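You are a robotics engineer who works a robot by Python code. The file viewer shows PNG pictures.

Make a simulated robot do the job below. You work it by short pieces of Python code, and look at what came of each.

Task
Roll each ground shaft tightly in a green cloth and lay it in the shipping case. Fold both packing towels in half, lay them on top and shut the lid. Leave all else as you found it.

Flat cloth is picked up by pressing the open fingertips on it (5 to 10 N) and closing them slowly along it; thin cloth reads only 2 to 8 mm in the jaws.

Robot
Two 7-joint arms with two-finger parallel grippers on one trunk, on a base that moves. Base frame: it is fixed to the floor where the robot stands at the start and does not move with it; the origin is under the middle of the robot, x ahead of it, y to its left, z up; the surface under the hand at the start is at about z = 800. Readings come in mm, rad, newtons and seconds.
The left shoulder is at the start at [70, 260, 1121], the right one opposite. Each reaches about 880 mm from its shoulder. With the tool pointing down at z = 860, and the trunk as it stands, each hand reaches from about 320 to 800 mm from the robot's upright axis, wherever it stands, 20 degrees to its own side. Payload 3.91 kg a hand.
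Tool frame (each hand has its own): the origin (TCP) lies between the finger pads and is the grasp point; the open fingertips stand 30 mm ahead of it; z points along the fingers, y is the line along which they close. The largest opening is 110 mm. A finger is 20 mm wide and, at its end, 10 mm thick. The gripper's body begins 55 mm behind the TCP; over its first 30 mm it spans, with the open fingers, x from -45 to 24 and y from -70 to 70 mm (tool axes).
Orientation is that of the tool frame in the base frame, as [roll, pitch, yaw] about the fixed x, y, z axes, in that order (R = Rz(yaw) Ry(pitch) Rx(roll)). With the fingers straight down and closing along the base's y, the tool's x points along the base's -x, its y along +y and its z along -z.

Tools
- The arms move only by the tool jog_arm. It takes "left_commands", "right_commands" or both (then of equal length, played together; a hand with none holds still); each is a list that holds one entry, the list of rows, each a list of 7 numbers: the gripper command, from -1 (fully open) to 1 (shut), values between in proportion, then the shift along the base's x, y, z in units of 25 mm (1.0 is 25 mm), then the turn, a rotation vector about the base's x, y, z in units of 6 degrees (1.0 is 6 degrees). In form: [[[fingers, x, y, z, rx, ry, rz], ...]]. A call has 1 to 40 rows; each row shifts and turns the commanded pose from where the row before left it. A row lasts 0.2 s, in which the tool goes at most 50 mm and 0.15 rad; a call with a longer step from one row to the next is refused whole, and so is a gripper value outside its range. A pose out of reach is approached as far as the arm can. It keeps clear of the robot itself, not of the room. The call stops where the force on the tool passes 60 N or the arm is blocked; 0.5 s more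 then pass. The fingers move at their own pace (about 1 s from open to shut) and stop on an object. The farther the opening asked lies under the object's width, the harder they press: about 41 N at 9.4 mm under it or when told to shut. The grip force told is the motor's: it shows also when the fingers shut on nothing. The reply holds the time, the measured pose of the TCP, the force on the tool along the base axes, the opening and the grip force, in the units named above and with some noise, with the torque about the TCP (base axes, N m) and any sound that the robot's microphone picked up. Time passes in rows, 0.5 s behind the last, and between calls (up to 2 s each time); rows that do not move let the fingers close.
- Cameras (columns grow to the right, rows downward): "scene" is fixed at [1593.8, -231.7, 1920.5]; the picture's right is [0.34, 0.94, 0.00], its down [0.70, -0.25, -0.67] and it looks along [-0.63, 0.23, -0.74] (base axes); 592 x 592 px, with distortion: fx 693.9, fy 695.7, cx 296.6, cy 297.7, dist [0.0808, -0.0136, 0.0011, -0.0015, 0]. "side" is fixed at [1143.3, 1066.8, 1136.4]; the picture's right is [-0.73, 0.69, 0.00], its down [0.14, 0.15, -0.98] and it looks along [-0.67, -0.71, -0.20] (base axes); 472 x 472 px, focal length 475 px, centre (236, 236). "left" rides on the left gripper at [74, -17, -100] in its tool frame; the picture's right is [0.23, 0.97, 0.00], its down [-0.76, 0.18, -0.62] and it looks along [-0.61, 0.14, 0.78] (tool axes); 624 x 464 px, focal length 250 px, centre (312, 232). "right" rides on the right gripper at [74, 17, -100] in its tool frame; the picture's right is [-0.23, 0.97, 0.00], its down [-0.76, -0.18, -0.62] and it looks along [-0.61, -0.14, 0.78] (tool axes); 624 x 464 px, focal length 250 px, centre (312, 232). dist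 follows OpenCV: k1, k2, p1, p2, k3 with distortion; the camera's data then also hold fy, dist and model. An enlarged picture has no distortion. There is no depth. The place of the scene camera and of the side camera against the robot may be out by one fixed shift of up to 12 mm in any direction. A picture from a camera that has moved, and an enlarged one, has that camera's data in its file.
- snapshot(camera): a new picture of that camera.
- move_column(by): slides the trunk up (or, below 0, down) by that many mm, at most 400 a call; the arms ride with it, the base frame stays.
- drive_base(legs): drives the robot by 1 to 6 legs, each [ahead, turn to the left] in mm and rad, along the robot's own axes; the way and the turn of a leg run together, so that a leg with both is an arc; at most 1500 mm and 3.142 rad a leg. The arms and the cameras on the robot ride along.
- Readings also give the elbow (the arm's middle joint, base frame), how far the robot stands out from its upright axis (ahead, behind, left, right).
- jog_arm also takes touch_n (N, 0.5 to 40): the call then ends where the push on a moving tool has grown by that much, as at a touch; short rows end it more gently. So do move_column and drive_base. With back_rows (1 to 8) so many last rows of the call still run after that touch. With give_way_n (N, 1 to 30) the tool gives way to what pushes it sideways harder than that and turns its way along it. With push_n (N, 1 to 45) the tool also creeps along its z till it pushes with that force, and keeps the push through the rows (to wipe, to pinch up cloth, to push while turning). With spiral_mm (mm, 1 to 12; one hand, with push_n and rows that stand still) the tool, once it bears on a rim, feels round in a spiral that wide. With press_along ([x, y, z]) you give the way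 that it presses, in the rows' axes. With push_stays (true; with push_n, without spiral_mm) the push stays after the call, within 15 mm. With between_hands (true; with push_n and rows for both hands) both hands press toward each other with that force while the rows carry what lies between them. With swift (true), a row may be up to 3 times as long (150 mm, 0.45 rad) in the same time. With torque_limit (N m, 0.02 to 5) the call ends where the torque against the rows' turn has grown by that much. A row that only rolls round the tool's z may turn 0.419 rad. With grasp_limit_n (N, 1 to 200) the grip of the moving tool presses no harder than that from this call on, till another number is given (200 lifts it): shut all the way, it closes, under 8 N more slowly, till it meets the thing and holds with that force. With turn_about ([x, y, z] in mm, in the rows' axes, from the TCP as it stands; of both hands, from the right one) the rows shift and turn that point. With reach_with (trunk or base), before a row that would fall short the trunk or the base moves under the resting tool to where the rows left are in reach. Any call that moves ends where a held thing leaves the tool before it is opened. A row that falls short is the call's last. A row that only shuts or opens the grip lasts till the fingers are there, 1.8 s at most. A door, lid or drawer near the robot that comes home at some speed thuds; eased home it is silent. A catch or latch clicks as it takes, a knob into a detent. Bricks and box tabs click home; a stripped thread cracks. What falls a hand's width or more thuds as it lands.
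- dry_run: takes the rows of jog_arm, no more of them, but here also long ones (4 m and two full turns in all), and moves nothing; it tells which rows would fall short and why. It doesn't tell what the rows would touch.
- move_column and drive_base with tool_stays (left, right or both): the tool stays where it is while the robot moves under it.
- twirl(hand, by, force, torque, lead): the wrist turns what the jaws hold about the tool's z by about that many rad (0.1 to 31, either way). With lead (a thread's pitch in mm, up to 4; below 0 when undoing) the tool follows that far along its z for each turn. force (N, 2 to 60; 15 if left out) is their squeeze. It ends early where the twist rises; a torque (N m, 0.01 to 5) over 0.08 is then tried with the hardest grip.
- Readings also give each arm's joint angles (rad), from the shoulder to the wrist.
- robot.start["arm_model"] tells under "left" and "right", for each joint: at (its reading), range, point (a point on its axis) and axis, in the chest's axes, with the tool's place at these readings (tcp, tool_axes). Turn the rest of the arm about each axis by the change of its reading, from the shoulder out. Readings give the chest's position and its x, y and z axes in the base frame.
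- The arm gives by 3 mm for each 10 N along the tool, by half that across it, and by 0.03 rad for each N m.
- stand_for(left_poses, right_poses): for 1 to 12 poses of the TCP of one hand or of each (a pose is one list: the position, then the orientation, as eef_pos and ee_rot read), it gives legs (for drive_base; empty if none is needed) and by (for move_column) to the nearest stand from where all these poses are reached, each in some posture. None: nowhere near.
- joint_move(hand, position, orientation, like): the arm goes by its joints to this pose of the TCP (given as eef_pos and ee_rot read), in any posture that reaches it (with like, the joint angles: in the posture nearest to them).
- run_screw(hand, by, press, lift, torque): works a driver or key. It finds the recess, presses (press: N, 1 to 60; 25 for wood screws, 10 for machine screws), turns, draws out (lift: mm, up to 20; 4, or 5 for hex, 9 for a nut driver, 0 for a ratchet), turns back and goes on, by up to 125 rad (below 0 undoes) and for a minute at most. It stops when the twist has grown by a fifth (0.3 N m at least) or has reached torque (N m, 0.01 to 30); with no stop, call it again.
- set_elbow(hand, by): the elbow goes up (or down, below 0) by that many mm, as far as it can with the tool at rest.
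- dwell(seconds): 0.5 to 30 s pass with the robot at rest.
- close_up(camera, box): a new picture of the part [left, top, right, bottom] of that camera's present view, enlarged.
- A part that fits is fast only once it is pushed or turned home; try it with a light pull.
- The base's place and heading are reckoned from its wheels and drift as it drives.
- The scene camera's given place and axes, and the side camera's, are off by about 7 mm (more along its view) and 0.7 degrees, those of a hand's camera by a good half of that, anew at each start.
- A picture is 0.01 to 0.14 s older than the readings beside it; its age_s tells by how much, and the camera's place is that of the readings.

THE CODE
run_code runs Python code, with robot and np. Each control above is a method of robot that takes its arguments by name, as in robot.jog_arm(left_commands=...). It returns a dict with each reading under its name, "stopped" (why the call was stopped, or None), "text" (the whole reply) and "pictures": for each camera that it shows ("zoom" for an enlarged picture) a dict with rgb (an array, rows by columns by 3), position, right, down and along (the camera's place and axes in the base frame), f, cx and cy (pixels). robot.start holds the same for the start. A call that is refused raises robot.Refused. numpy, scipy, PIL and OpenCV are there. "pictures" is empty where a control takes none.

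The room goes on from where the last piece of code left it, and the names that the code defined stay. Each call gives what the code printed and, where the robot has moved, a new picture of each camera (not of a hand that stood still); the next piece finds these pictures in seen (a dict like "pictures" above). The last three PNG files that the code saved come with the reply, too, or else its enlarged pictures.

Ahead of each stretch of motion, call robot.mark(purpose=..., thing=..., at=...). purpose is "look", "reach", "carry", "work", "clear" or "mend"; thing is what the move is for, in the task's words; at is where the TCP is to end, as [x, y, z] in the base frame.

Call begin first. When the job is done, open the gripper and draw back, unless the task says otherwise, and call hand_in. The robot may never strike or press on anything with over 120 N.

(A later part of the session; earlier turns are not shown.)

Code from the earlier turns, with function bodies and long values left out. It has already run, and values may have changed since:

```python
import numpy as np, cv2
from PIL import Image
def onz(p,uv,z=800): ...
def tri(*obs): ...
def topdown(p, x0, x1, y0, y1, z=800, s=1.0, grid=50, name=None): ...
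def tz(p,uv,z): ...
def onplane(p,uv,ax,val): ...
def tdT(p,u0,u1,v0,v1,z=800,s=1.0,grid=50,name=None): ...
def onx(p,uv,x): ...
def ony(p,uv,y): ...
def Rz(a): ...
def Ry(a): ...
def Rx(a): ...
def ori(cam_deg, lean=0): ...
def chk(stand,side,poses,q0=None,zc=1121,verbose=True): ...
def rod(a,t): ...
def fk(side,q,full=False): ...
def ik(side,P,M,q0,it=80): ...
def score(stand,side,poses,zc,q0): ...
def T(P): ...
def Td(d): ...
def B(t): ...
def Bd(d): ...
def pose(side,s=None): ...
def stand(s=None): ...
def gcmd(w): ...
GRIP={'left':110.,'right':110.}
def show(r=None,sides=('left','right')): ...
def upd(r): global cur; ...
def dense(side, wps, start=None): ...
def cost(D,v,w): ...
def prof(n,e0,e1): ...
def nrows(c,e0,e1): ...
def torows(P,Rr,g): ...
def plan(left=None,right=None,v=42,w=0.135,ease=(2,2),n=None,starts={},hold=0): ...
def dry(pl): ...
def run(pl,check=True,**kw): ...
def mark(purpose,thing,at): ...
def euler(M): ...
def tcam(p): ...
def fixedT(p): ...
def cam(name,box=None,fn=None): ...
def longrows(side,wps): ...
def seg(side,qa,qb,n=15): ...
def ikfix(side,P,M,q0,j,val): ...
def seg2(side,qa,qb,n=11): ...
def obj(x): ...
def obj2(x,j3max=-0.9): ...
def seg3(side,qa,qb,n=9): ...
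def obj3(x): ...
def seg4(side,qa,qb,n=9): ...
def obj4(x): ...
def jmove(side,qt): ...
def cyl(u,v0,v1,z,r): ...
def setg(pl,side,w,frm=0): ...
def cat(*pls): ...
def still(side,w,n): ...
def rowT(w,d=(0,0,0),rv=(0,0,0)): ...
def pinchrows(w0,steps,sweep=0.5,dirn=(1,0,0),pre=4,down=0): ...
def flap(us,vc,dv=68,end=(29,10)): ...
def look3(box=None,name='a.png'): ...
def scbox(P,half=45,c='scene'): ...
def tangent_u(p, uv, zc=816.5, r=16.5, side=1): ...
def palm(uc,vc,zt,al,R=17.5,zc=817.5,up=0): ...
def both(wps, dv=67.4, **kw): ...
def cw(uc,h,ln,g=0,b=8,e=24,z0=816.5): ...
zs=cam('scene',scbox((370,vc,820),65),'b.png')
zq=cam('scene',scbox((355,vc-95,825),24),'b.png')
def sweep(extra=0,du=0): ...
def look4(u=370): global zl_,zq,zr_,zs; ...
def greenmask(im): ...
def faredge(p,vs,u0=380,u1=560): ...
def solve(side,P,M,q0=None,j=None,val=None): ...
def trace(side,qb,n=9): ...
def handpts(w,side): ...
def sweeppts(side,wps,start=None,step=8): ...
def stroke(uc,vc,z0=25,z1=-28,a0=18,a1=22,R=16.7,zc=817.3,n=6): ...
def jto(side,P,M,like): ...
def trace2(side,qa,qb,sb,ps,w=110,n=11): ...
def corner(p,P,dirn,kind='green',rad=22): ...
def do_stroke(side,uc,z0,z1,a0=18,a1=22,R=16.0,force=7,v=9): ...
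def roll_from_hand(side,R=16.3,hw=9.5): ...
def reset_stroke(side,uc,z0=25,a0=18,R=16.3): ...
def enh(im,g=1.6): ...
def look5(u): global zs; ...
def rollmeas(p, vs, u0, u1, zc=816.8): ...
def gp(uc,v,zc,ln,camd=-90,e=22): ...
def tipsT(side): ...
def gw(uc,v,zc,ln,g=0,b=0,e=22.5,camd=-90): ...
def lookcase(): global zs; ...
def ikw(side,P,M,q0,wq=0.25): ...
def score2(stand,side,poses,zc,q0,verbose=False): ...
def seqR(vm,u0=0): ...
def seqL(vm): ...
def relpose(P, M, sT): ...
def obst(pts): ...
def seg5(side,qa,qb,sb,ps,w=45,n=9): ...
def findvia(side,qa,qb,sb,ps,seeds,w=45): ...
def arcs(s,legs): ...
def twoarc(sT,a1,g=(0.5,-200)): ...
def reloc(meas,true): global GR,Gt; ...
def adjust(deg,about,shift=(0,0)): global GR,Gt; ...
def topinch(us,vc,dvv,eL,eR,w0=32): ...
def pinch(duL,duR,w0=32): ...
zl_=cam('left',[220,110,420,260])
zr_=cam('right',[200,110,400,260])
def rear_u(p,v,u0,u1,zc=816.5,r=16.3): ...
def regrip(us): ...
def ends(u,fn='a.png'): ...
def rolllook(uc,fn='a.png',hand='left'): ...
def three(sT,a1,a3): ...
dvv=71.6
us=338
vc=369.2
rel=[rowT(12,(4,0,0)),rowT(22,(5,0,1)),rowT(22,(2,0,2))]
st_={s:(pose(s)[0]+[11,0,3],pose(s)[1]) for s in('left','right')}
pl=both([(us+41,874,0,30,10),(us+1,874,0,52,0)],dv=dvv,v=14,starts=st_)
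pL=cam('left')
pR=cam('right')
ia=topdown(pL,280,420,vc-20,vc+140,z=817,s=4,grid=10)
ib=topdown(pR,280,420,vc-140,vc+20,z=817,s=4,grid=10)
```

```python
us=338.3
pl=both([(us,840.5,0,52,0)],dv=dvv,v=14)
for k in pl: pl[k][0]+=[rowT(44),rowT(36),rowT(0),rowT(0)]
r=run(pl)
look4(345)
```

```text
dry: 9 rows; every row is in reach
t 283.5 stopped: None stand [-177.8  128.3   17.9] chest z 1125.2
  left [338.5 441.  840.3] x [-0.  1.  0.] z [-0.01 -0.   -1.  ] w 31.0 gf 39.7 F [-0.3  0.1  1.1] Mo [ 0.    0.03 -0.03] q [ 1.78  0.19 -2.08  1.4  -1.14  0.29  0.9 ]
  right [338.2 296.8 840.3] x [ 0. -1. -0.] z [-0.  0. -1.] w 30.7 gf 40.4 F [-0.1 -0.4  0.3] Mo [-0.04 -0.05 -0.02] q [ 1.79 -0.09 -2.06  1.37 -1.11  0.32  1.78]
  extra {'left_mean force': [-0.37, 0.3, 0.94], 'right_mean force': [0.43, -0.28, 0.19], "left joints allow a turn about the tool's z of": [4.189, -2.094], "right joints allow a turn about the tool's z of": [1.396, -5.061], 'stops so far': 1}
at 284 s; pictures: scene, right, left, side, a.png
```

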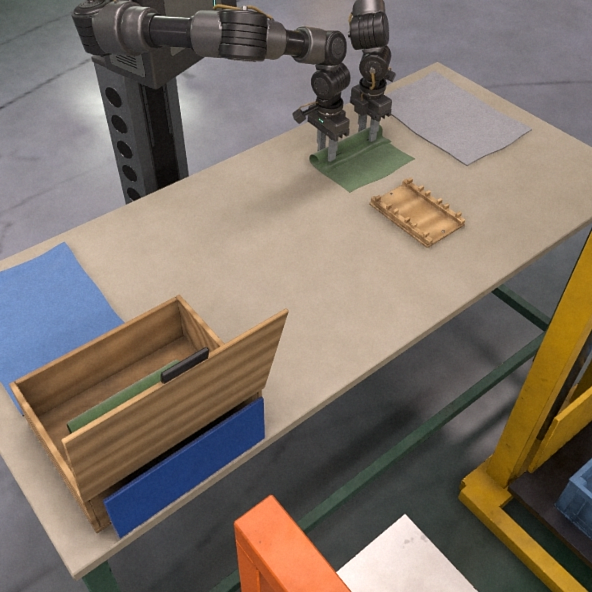

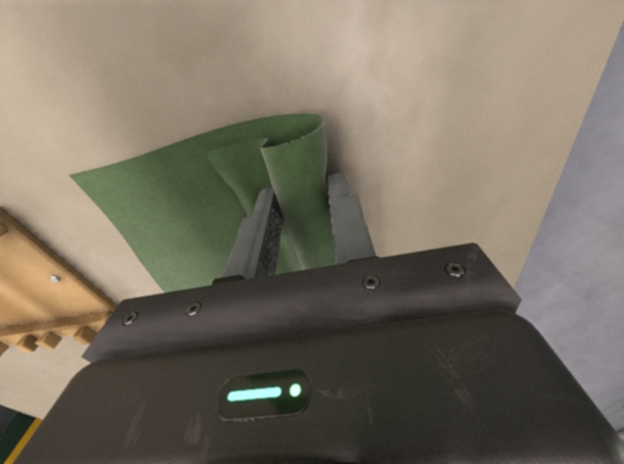

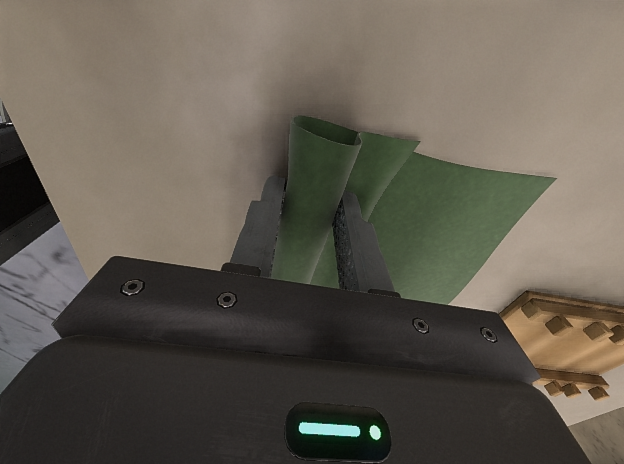

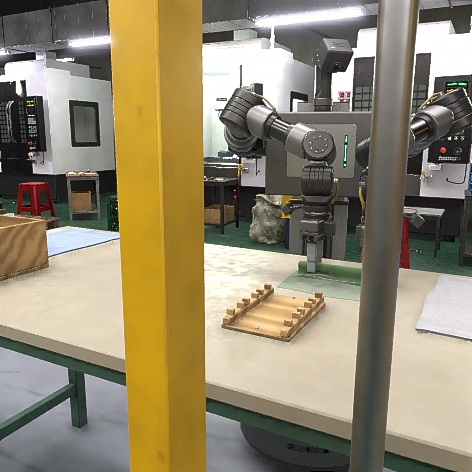

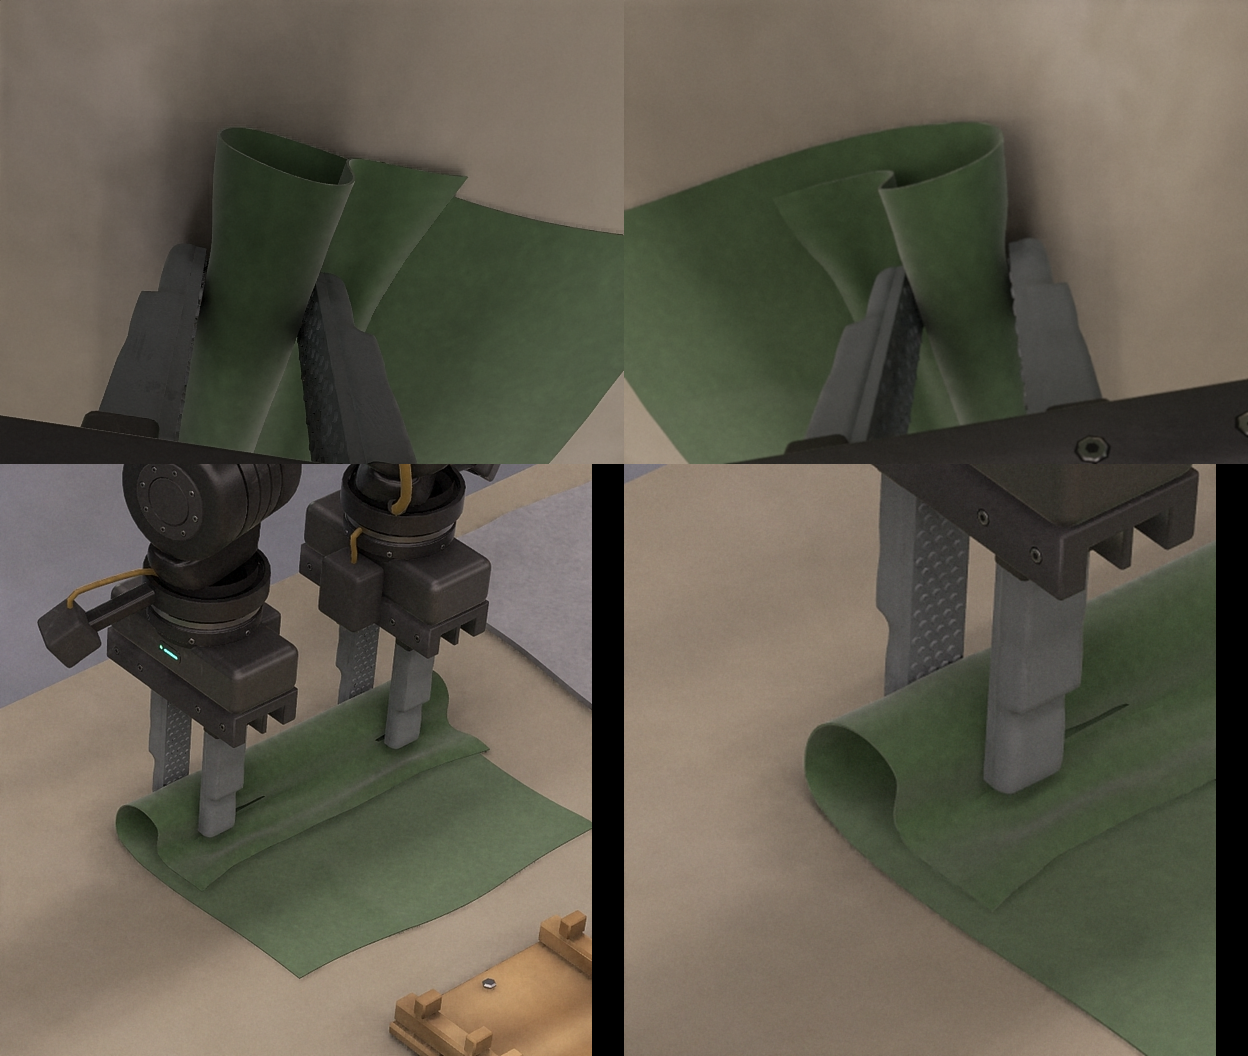

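```python
mark('work','green cloth',(283,vc+dvv,872))
pl=both([cw(335,19,-6),cw(308,33,-15,b=14),cw(275,33,-20,b=0)],dv=dvv,v=13,w=0.09)
r=run(pl)
look4(290)
s_=cam('side',scbox((290,vc,825),55,'side'),'b.png')
```

```text
dry: 8 rows; every row is in reach
t 285.5 stopped: None stand [-177.8  128.3   17.9] chest z 1125.2
  left [283.5 441.3 870.6] x [0. 1. 0.] z [-0.34  0.   -0.94] w 31.0 gf 39.5 F [-0.1  2.8 -4.2] Mo [ 0.07 -0.08 -0.06] q [ 1.86  0.09 -2.21  1.32 -1.3   0.68  0.8 ]
  right [283.6 297.6 872.3] x [-0.   -1.    0.01] z [-0.34 -0.01 -0.94] w 30.7 gf 40.8 F [ 0.3 -2.8 -5.7] Mo [-0.11  0.02  0.  ] q [ 1.78 -0.06 -1.96  1.32 -1.18  0.64  1.73]
  extra {"left joints allow a turn about the tool's z of": [4.014, -2.269], "right joints allow a turn about the tool's z of": [1.396, -5.236], 'stops so far': 1}
at 287 s; pictures: scene, right, left, side, a.png, b.png
```

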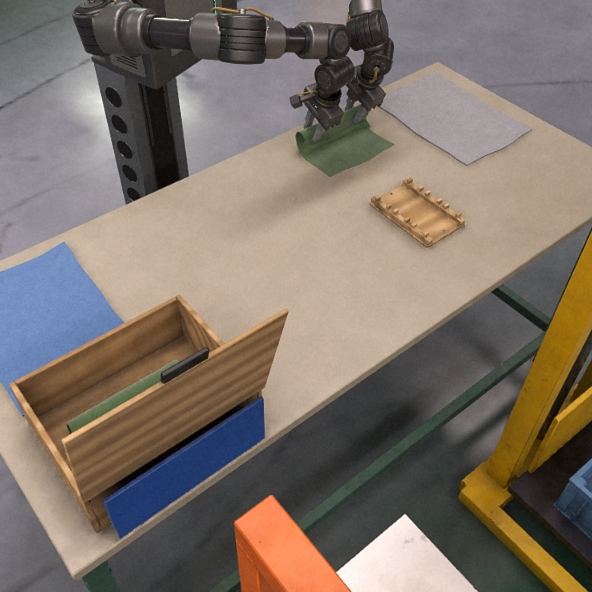

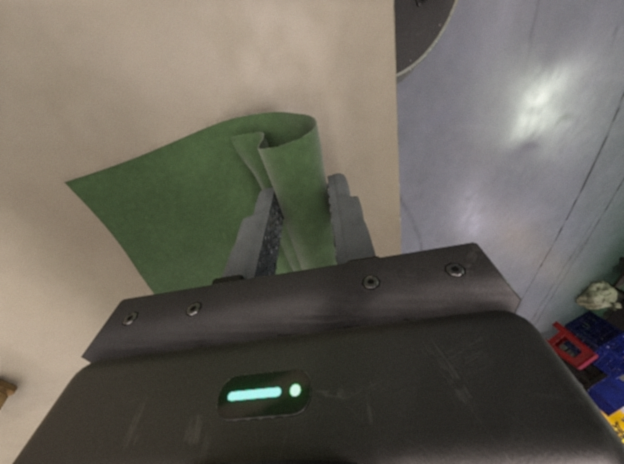

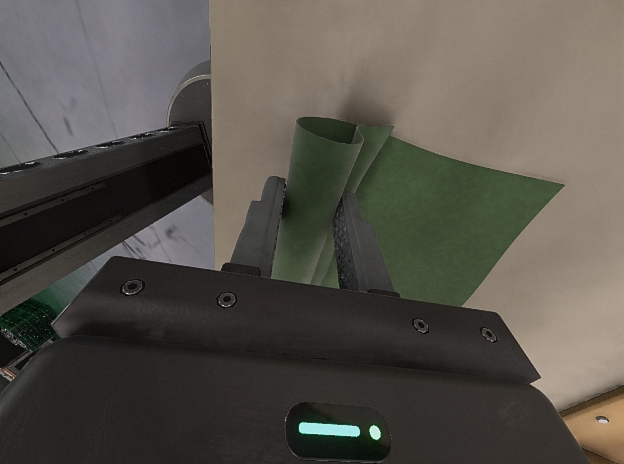

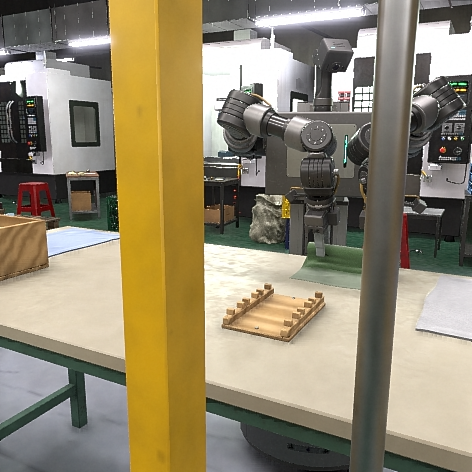

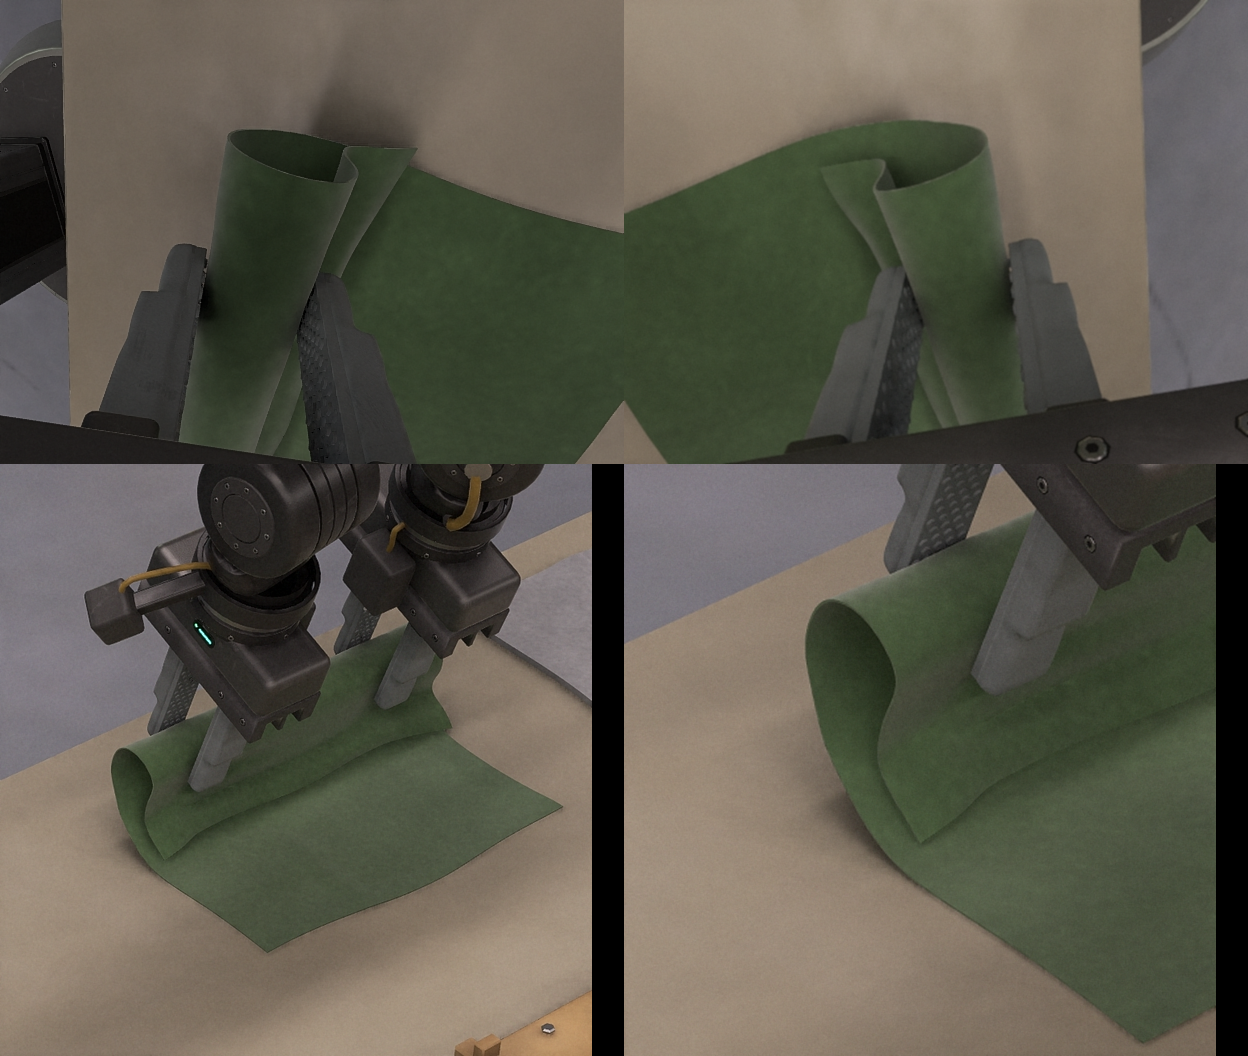

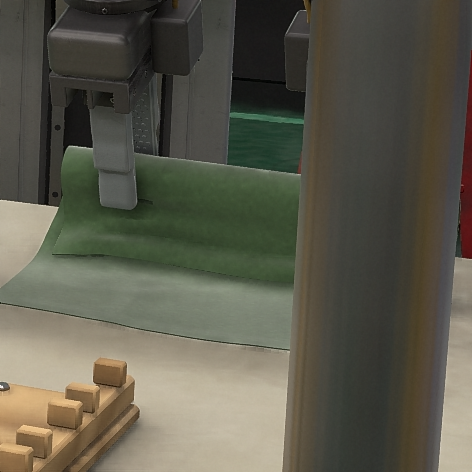

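```python
print('right corner',tri((zr_,(820-624,168)),(zq,(921-624,843-464)),(s_,(53,254))))
print('left corner',tri((zl_,(417,149)),(zs,(451,728-464))))
sc_edge=np.array([(165,858),(200,832),(240,812),(300,786),(345,762),(380,742),(410,733),(451,728)],float)-[0,464]
dense_=np.stack([np.interp(np.linspace(0,7,200),np.arange(8),sc_edge[:,k]) for k in range(2)],1)
for x,y in [(53,254),(105,256),(150,262),(200,273),(250,282),(292,285)]:
    print(min(((tri((s_,(x,y)),(zs,tuple(q)))) for q in dense_),key=lambda t:t[1].sum()))
print('far',onz(zs,(268,952-464),801),onz(zs,(562,806-464),801))
```

```text
right corner (array([300.1, 260.5, 803.8]), array([0.5, 0.6, 0.2]))
left corner (array([303.5, 484.1, 802.8]), array([0., 0.]))
(array([299.4, 260.7, 804. ]), array([0.4, 0.4]))
(array([293.6, 290.8, 805.1]), array([0., 0.]))
(array([292.2, 317.8, 804.7]), array([0.1, 0.1]))
(array([290.4, 347.5, 801.9]), array([0.1, 0.1]))
(array([290.1, 376.9, 800.6]), array([0.1, 0.1]))
(array([290.1, 400.8, 802.1]), array([0.1, 0.1]))
far [398.93876911 254.10618475 801.        ] [400.9948825  483.64272254 801.        ]
at 287 s; pictures: none, as the robot has not moved
```

```python
mark('work','green cloth',(330,vc+dvv,865))
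pl=both([cw(279,42,-20,b=6),cw(298,40,-20),cw(314,31,-19),cw(326,25,-18,b=0)],dv=dvv,v=9,w=0.09)
r=run(pl)
look4(320)
s_=cam('side',scbox((320,vc,825),55,'side'),'b.png')
```

```text
dry: 9 rows; every row is in reach
t 289.3 stopped: None stand [-177.8  128.3   17.9] chest z 1124.6
  left [333.1 441.5 863.6] x [0. 1. 0.] z [-0.31  0.   -0.95] w 31.0 gf 38.9 F [-0.5  4.1 -4.3] Mo [ 0.11 -0.1  -0.08] q [ 1.82 -0.06 -2.37  1.02 -1.26  0.84  0.66]
  right [333.  298.  863.8] x [-0. -1.  0.] z [-0.31 -0.   -0.95] w 30.7 gf 41.0 F [ 0.  -4.1 -5.8] Mo [-0.15 -0.03 -0.01] q [ 1.78 -0.11 -2.08  1.12 -1.18  0.73  1.57]
  extra {"left joints allow a turn about the tool's z of": [3.84, -2.443], "right joints allow a turn about the tool's z of": [0.873, -5.061], 'stops so far': 1}
at 291 s; pictures: scene, right, left, side, a.png, b.png
```

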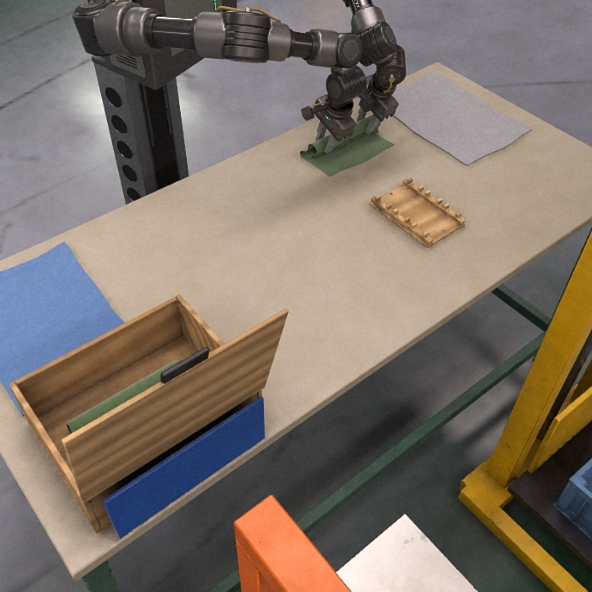

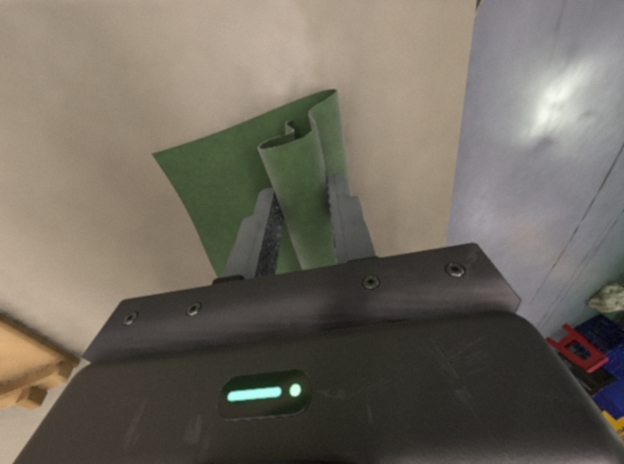

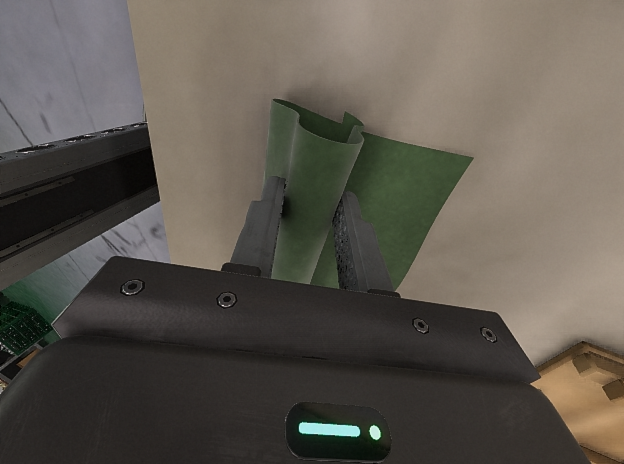

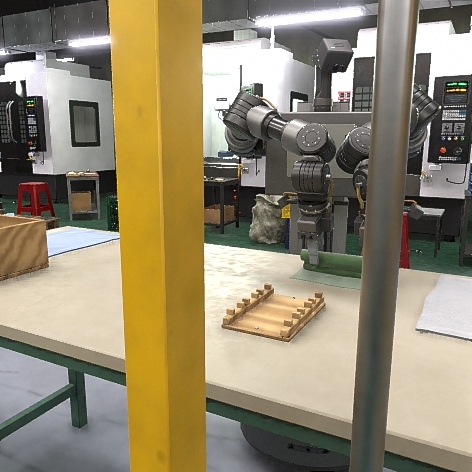

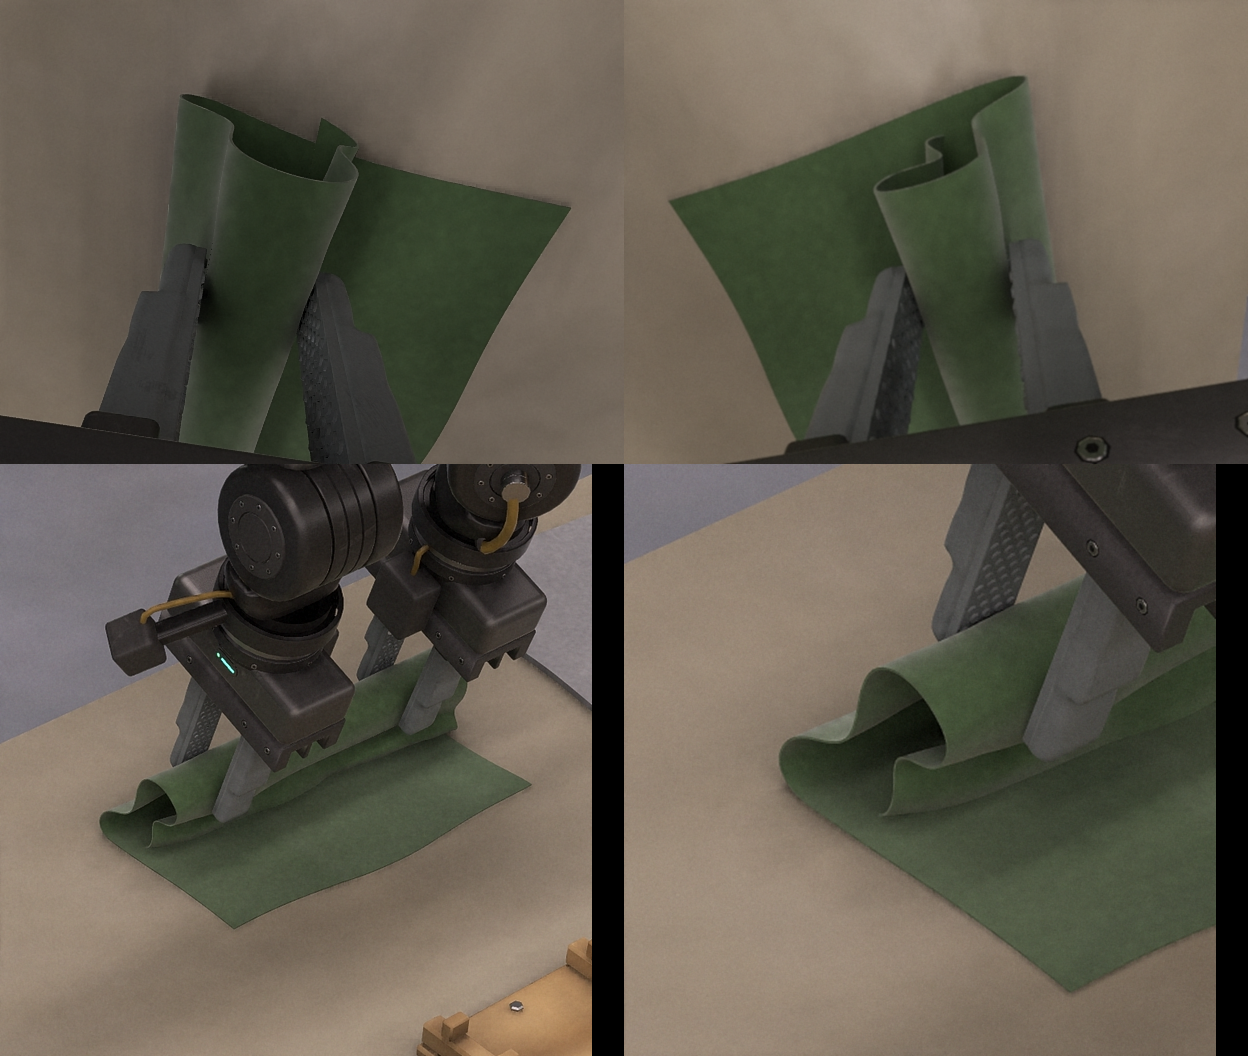

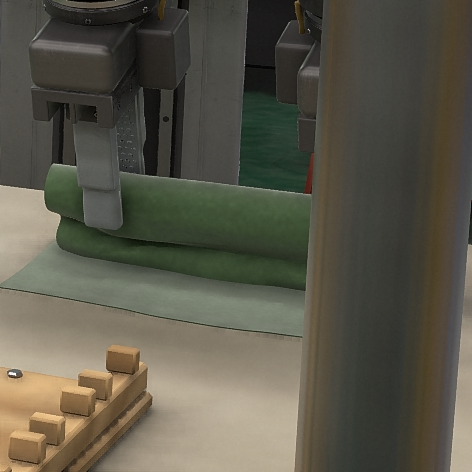

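```python
mark('work','green cloth',(367,vc+dvv,843))
pl=both([cw(343,23,-15),cw(355,16,-12),cw(361,8,-11,b=4),cw(363,3,-11,b=0)],dv=dvv-0.4,v=8,w=0.09)
r=run(pl)
look4(355)
```

```text
dry: 8 rows; every row is in reach
t 293.0 stopped: None stand [-177.8  128.3   17.9] chest z 1125.1
  left [367.8 440.3 843. ] x [-0.  1.  0.] z [-0.19  0.   -0.98] w 31.0 gf 39.4 F [-0.8  4.9 -3.9] Mo [ 0.17 -0.1  -0.08] q [ 1.77 -0.06 -2.35  0.94 -1.18  0.74  0.69]
  right [368.3 296.7 843.3] x [ 0. -1. -0.] z [-0.19  0.   -0.98] w 30.7 gf 41.1 F [ 0.4 -5.3 -5.6] Mo [-0.18 -0.01 -0.02] q [ 1.77 -0.13 -2.16  1.07 -1.1   0.65  1.56]
  extra {"left joints allow a turn about the tool's z of": [3.84, -2.443], "right joints allow a turn about the tool's z of": [1.047, -4.887], 'stops so far': 1}
at 293 s; pictures: scene, right, left, side, a.png
```

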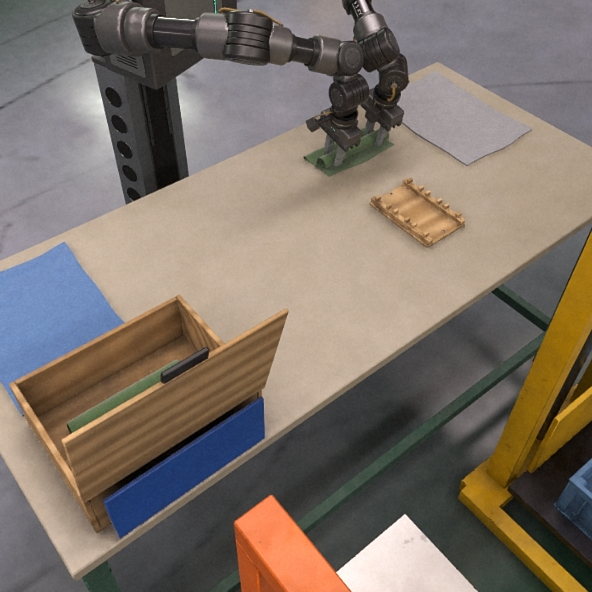

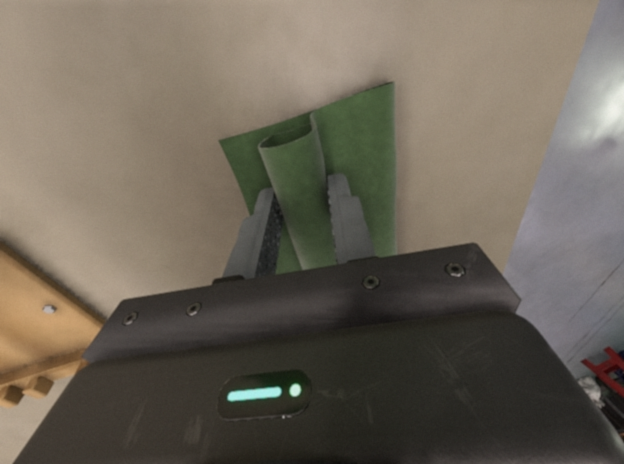

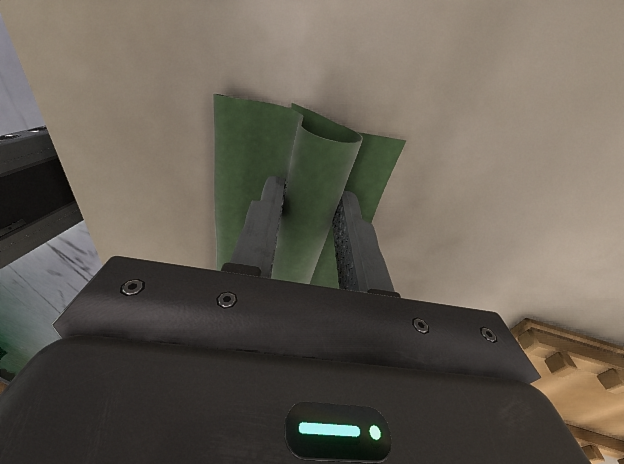

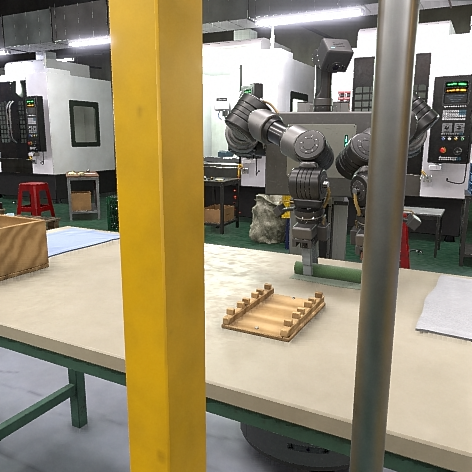

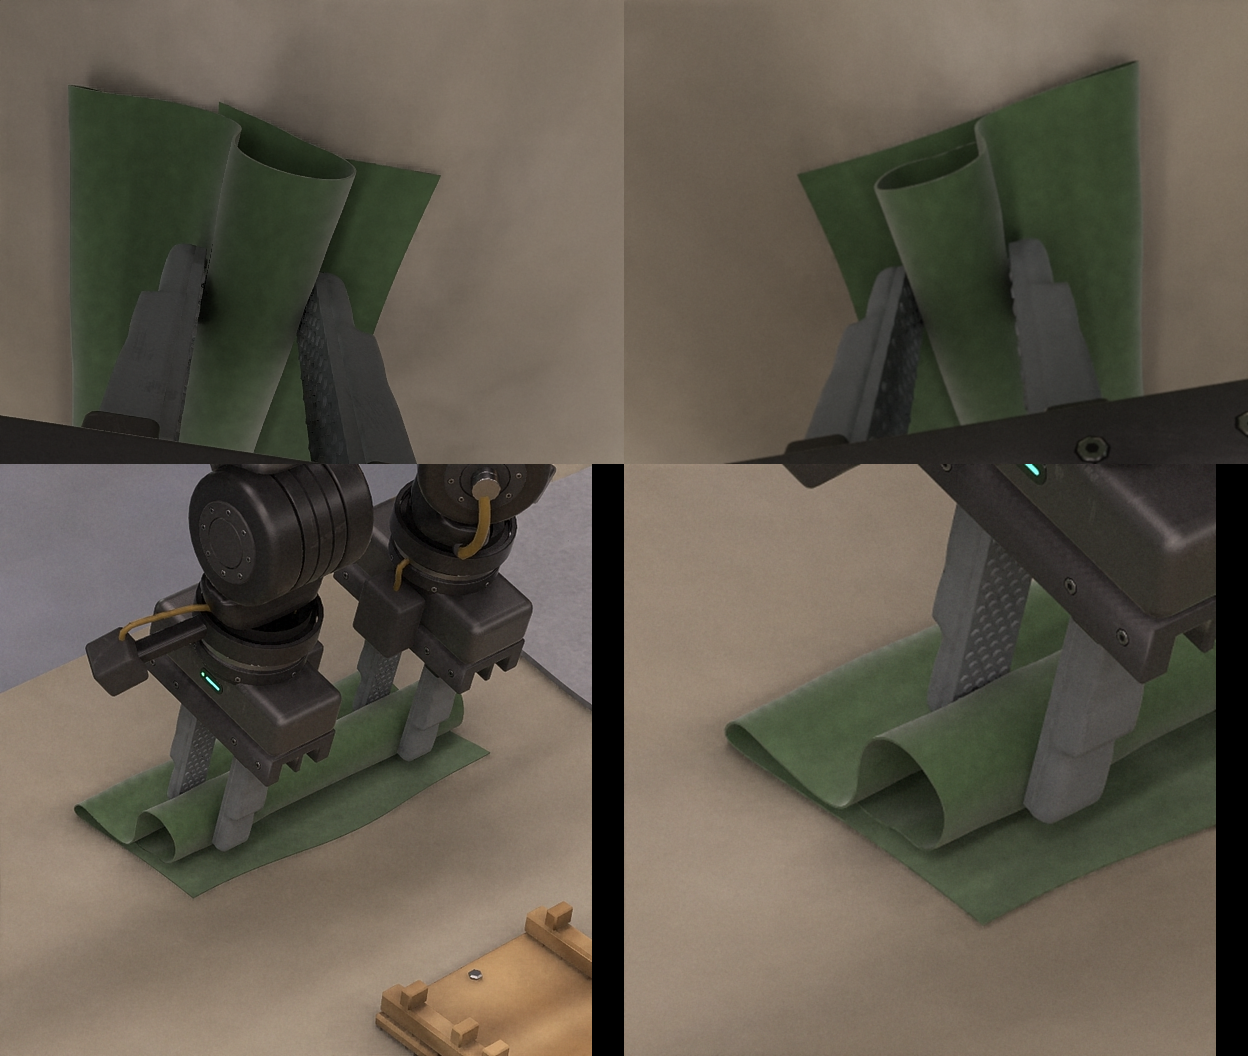

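```python
mark('work','green cloth',(293,vc+dvv,843))
pl=both([cw(335,3.5,-14),cw(285,3.5,-17,b=0)],dv=dvv+1.2,v=10,w=0.09)
r=run(pl)
look4(300)
p=cam('scene',scbox((330,vc,801),70));print('far',corner(p,(397,254,801),(1,-1),rad=40),corner(p,(399,484,801),(1,1),rad=40))
```

```text
dry: 10 rows; every row is in reach
t 295.6 stopped: None stand [-177.8  128.3   17.9] chest z 1125.1
  left [291.5 441.4 842.7] x [-0.  1. -0.] z [-0.28 -0.   -0.96] w 31.0 gf 38.8 F [ 0.9  3.6 -4.4] Mo [ 0.11 -0.07  0.02] q [ 1.81  0.11 -2.2   1.34 -1.24  0.59  0.84]
  right [291.9 297.5 842.6] x [ 0. -1. -0.] z [-0.29  0.   -0.96] w 30.7 gf 40.4 F [-0.7 -3.5 -5.2] Mo [-0.11  0.02  0.08] q [ 1.74 -0.06 -2.    1.32 -1.13  0.56  1.74]
  extra {"left joints allow a turn about the tool's z of": [4.014, -2.269], "right joints allow a turn about the tool's z of": [1.396, -5.061], 'stops so far': 1}
far None [360.125 482.875]
at 296 s; pictures: scene, right, left, side, a.png
```

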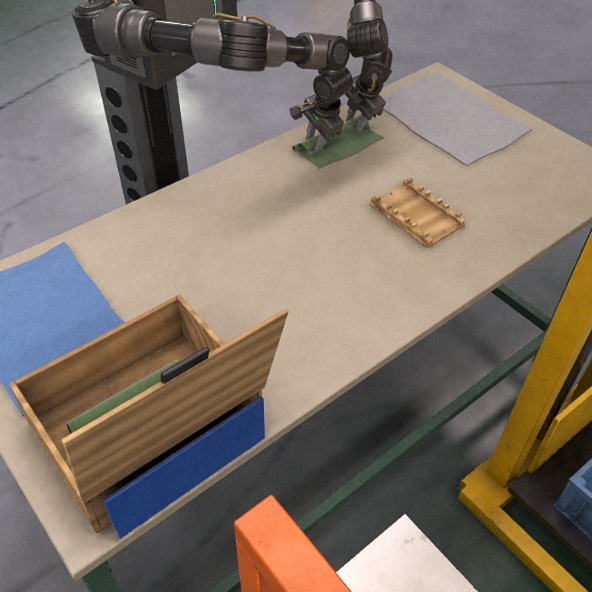

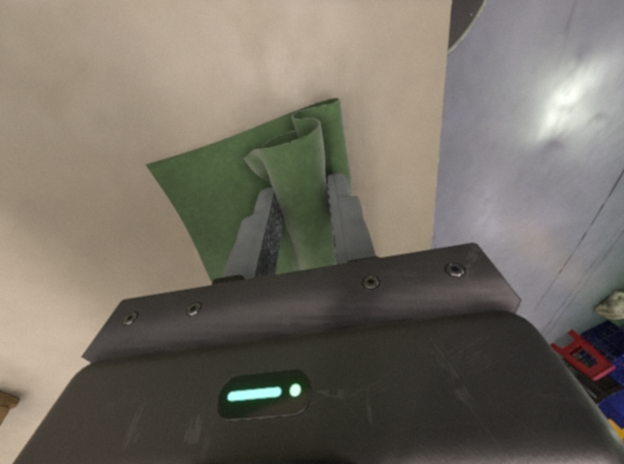

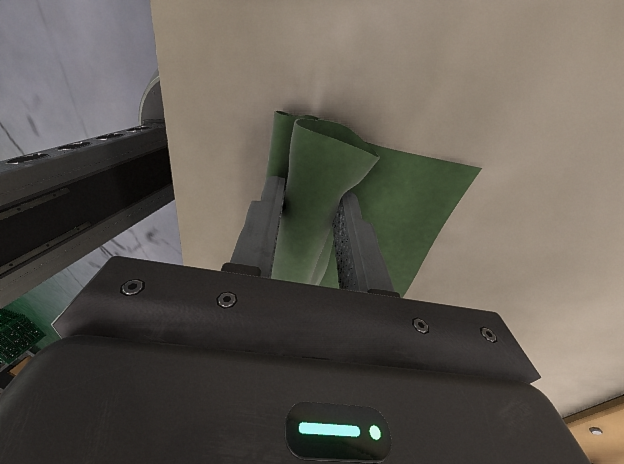

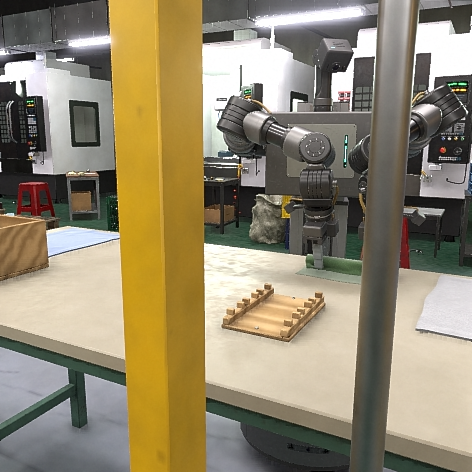

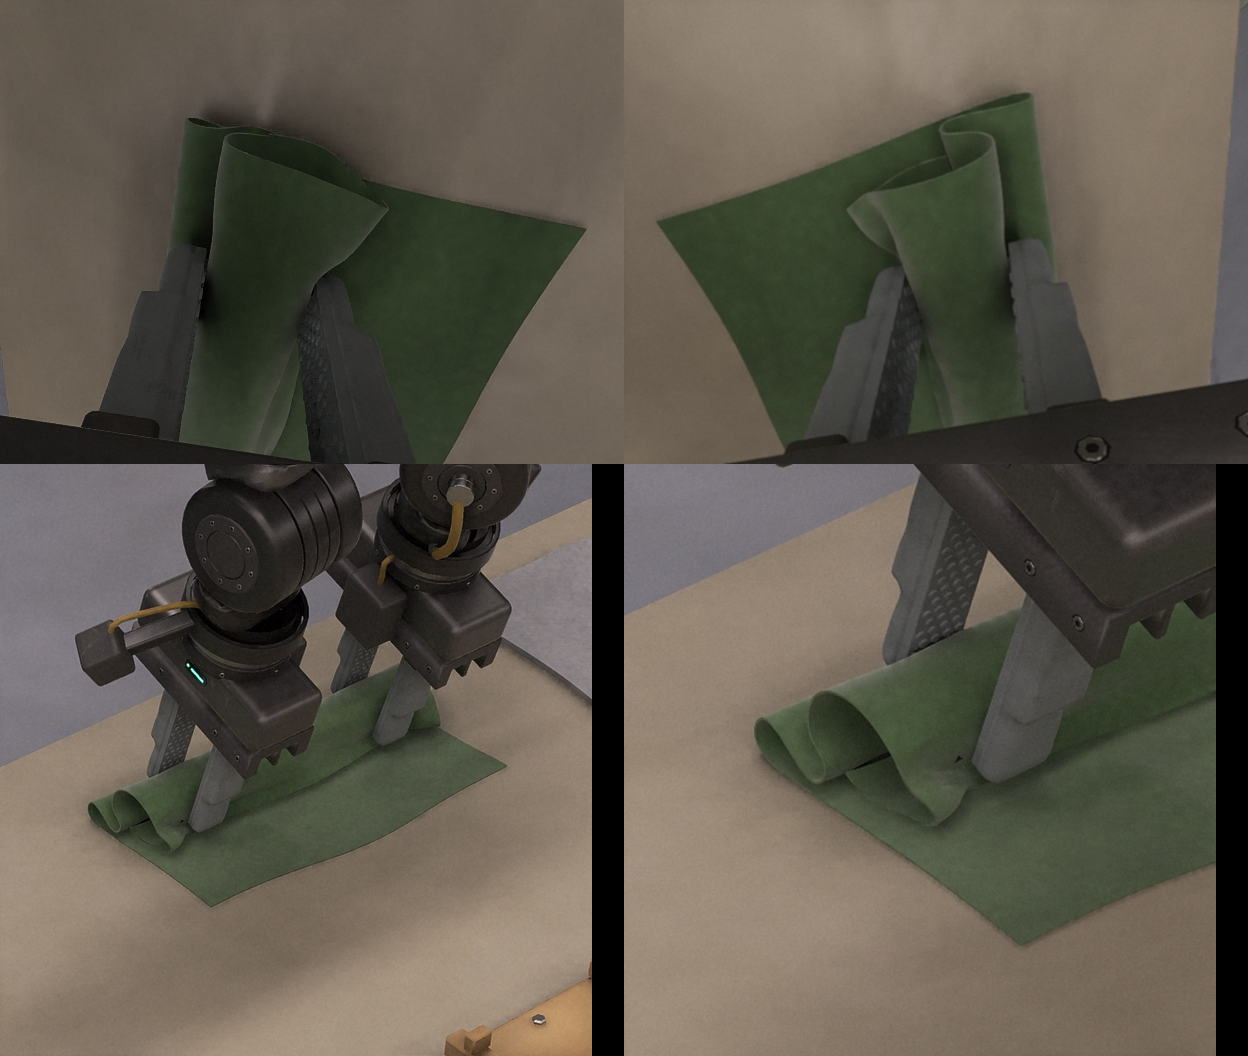

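```python
a=cam('scene',scbox((278,vc-112,815),17));b=cam('left',[255,85,395,190]);c=cam('right',[230,80,370,185]);d=cam('side',scbox((290,vc-60,815),36,'side'))
im=np.zeros((592+464,1248,3),np.uint8);im[:464,:624]=enh(b['rgb'],1.6);im[:464,624:]=enh(c['rgb'],1.4);im[464:,:592]=enh(a['rgb'],1.4);im[464:464+472,624:624+472]=d['rgb']
Image.fromarray(im).save('a.png')
print('loop R',tri((zr_,(1031-624,96)),(zq,(756-624,730-464))))
print('Z R',tri((zr_,(943-624,128)),(zq,(824-624,780-464))))
print('tail R',tri((zr_,(946-624,156)),(zq,(846-624,770-464))))
print('bulge R',tri((zr_,(848-624,209)),(zq,(938-624,823-464))))
print('far',onz(zs,(211,907-464),801),onz(zs,(506,765-464),801))
```

```text
loop R (array([248. , 252.7, 807.4]), array([0.9, 0.9]))
Z R (array([274.7, 254.2, 805.9]), array([0.4, 0.4]))
tail R (array([275.9, 261.1, 806.8]), array([0.6, 0.6]))
bulge R (array([307.5, 267. , 805.4]), array([0.5, 0.5]))
far [357.35525751 253.86459972 801.        ] [360.47277926 483.89210113 801.        ]
at 296 s; pictures: a.png
```

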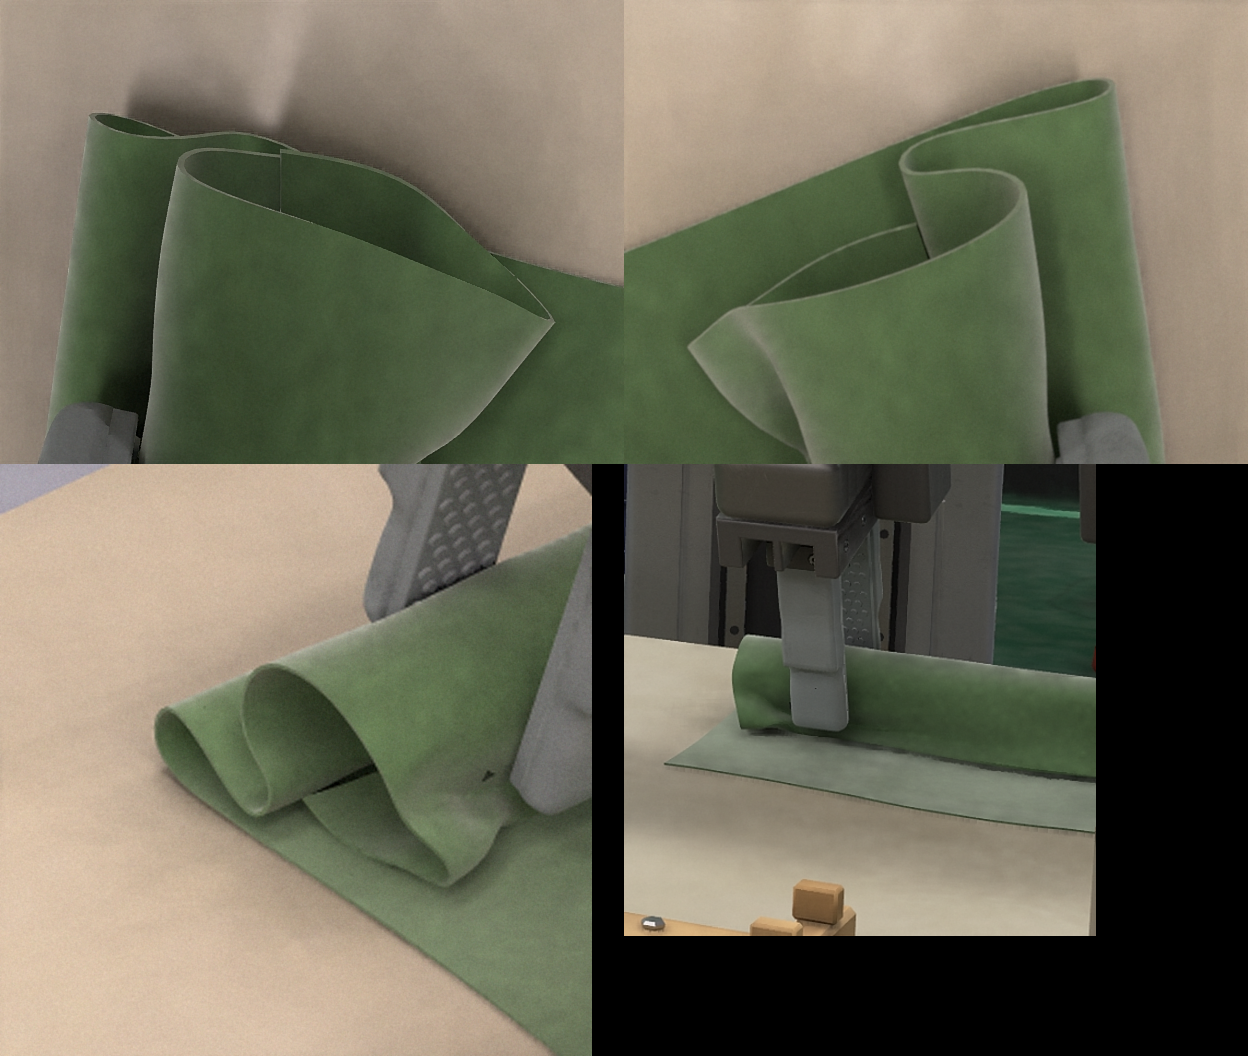

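```python
mark('mend','green cloth',(301,vc+dvv,854))
pl=both([cw(293,15,-19,b=0)],dv=dvv+1.0,v=7,w=0.09)
r=run(pl)
def endz(u):
    global ez
    a=cam('scene',scbox((u-7,vc-112,818),19));b=cam('left',[245,75,405,195]);c=cam('right',[220,70,380,190]);d=cam('scene',scbox((u+30,vc,810),62))
    im=np.zeros((592+464,1248,3),np.uint8);im[:464,:624]=enh(b['rgb'],1.6);im[:464,624:]=enh(c['rgb'],1.4);im[464:,:592]=enh(a['rgb'],1.4);im[464:,624:624+592]=d['rgb']
    Image.fromarray(im).save('a.png');ez=(a,b,c,d)
endz(290)
```

```text
dry: 4 rows; every row is in reach
t 297.9 stopped: None stand [-177.8  128.3   17.9] chest z 1125.1
  left [300.6 441.2 856.2] x [ 0.  1. -0.] z [-0.33 -0.   -0.94] w 31.0 gf 38.5 F [-0.8 -0.4 -4.8] Mo [ 0.02 -0.09 -0.04] q [ 1.82  0.05 -2.24  1.22 -1.28  0.7   0.75]
  right [299.6 297.2 854.5] x [-0. -1. -0.] z [-0.33  0.   -0.94] w 30.7 gf 40.8 F [ 0.6  0.4 -5.3] Mo [ 0.    0.01 -0.07] q [ 1.75 -0.07 -2.    1.26 -1.15  0.64  1.69]
  extra {"left joints allow a turn about the tool's z of": [4.014, -2.269], "right joints allow a turn about the tool's z of": [1.396, -5.061], 'stops so far': 1}
at 298 s; pictures: scene, right, left, side, a.png
```

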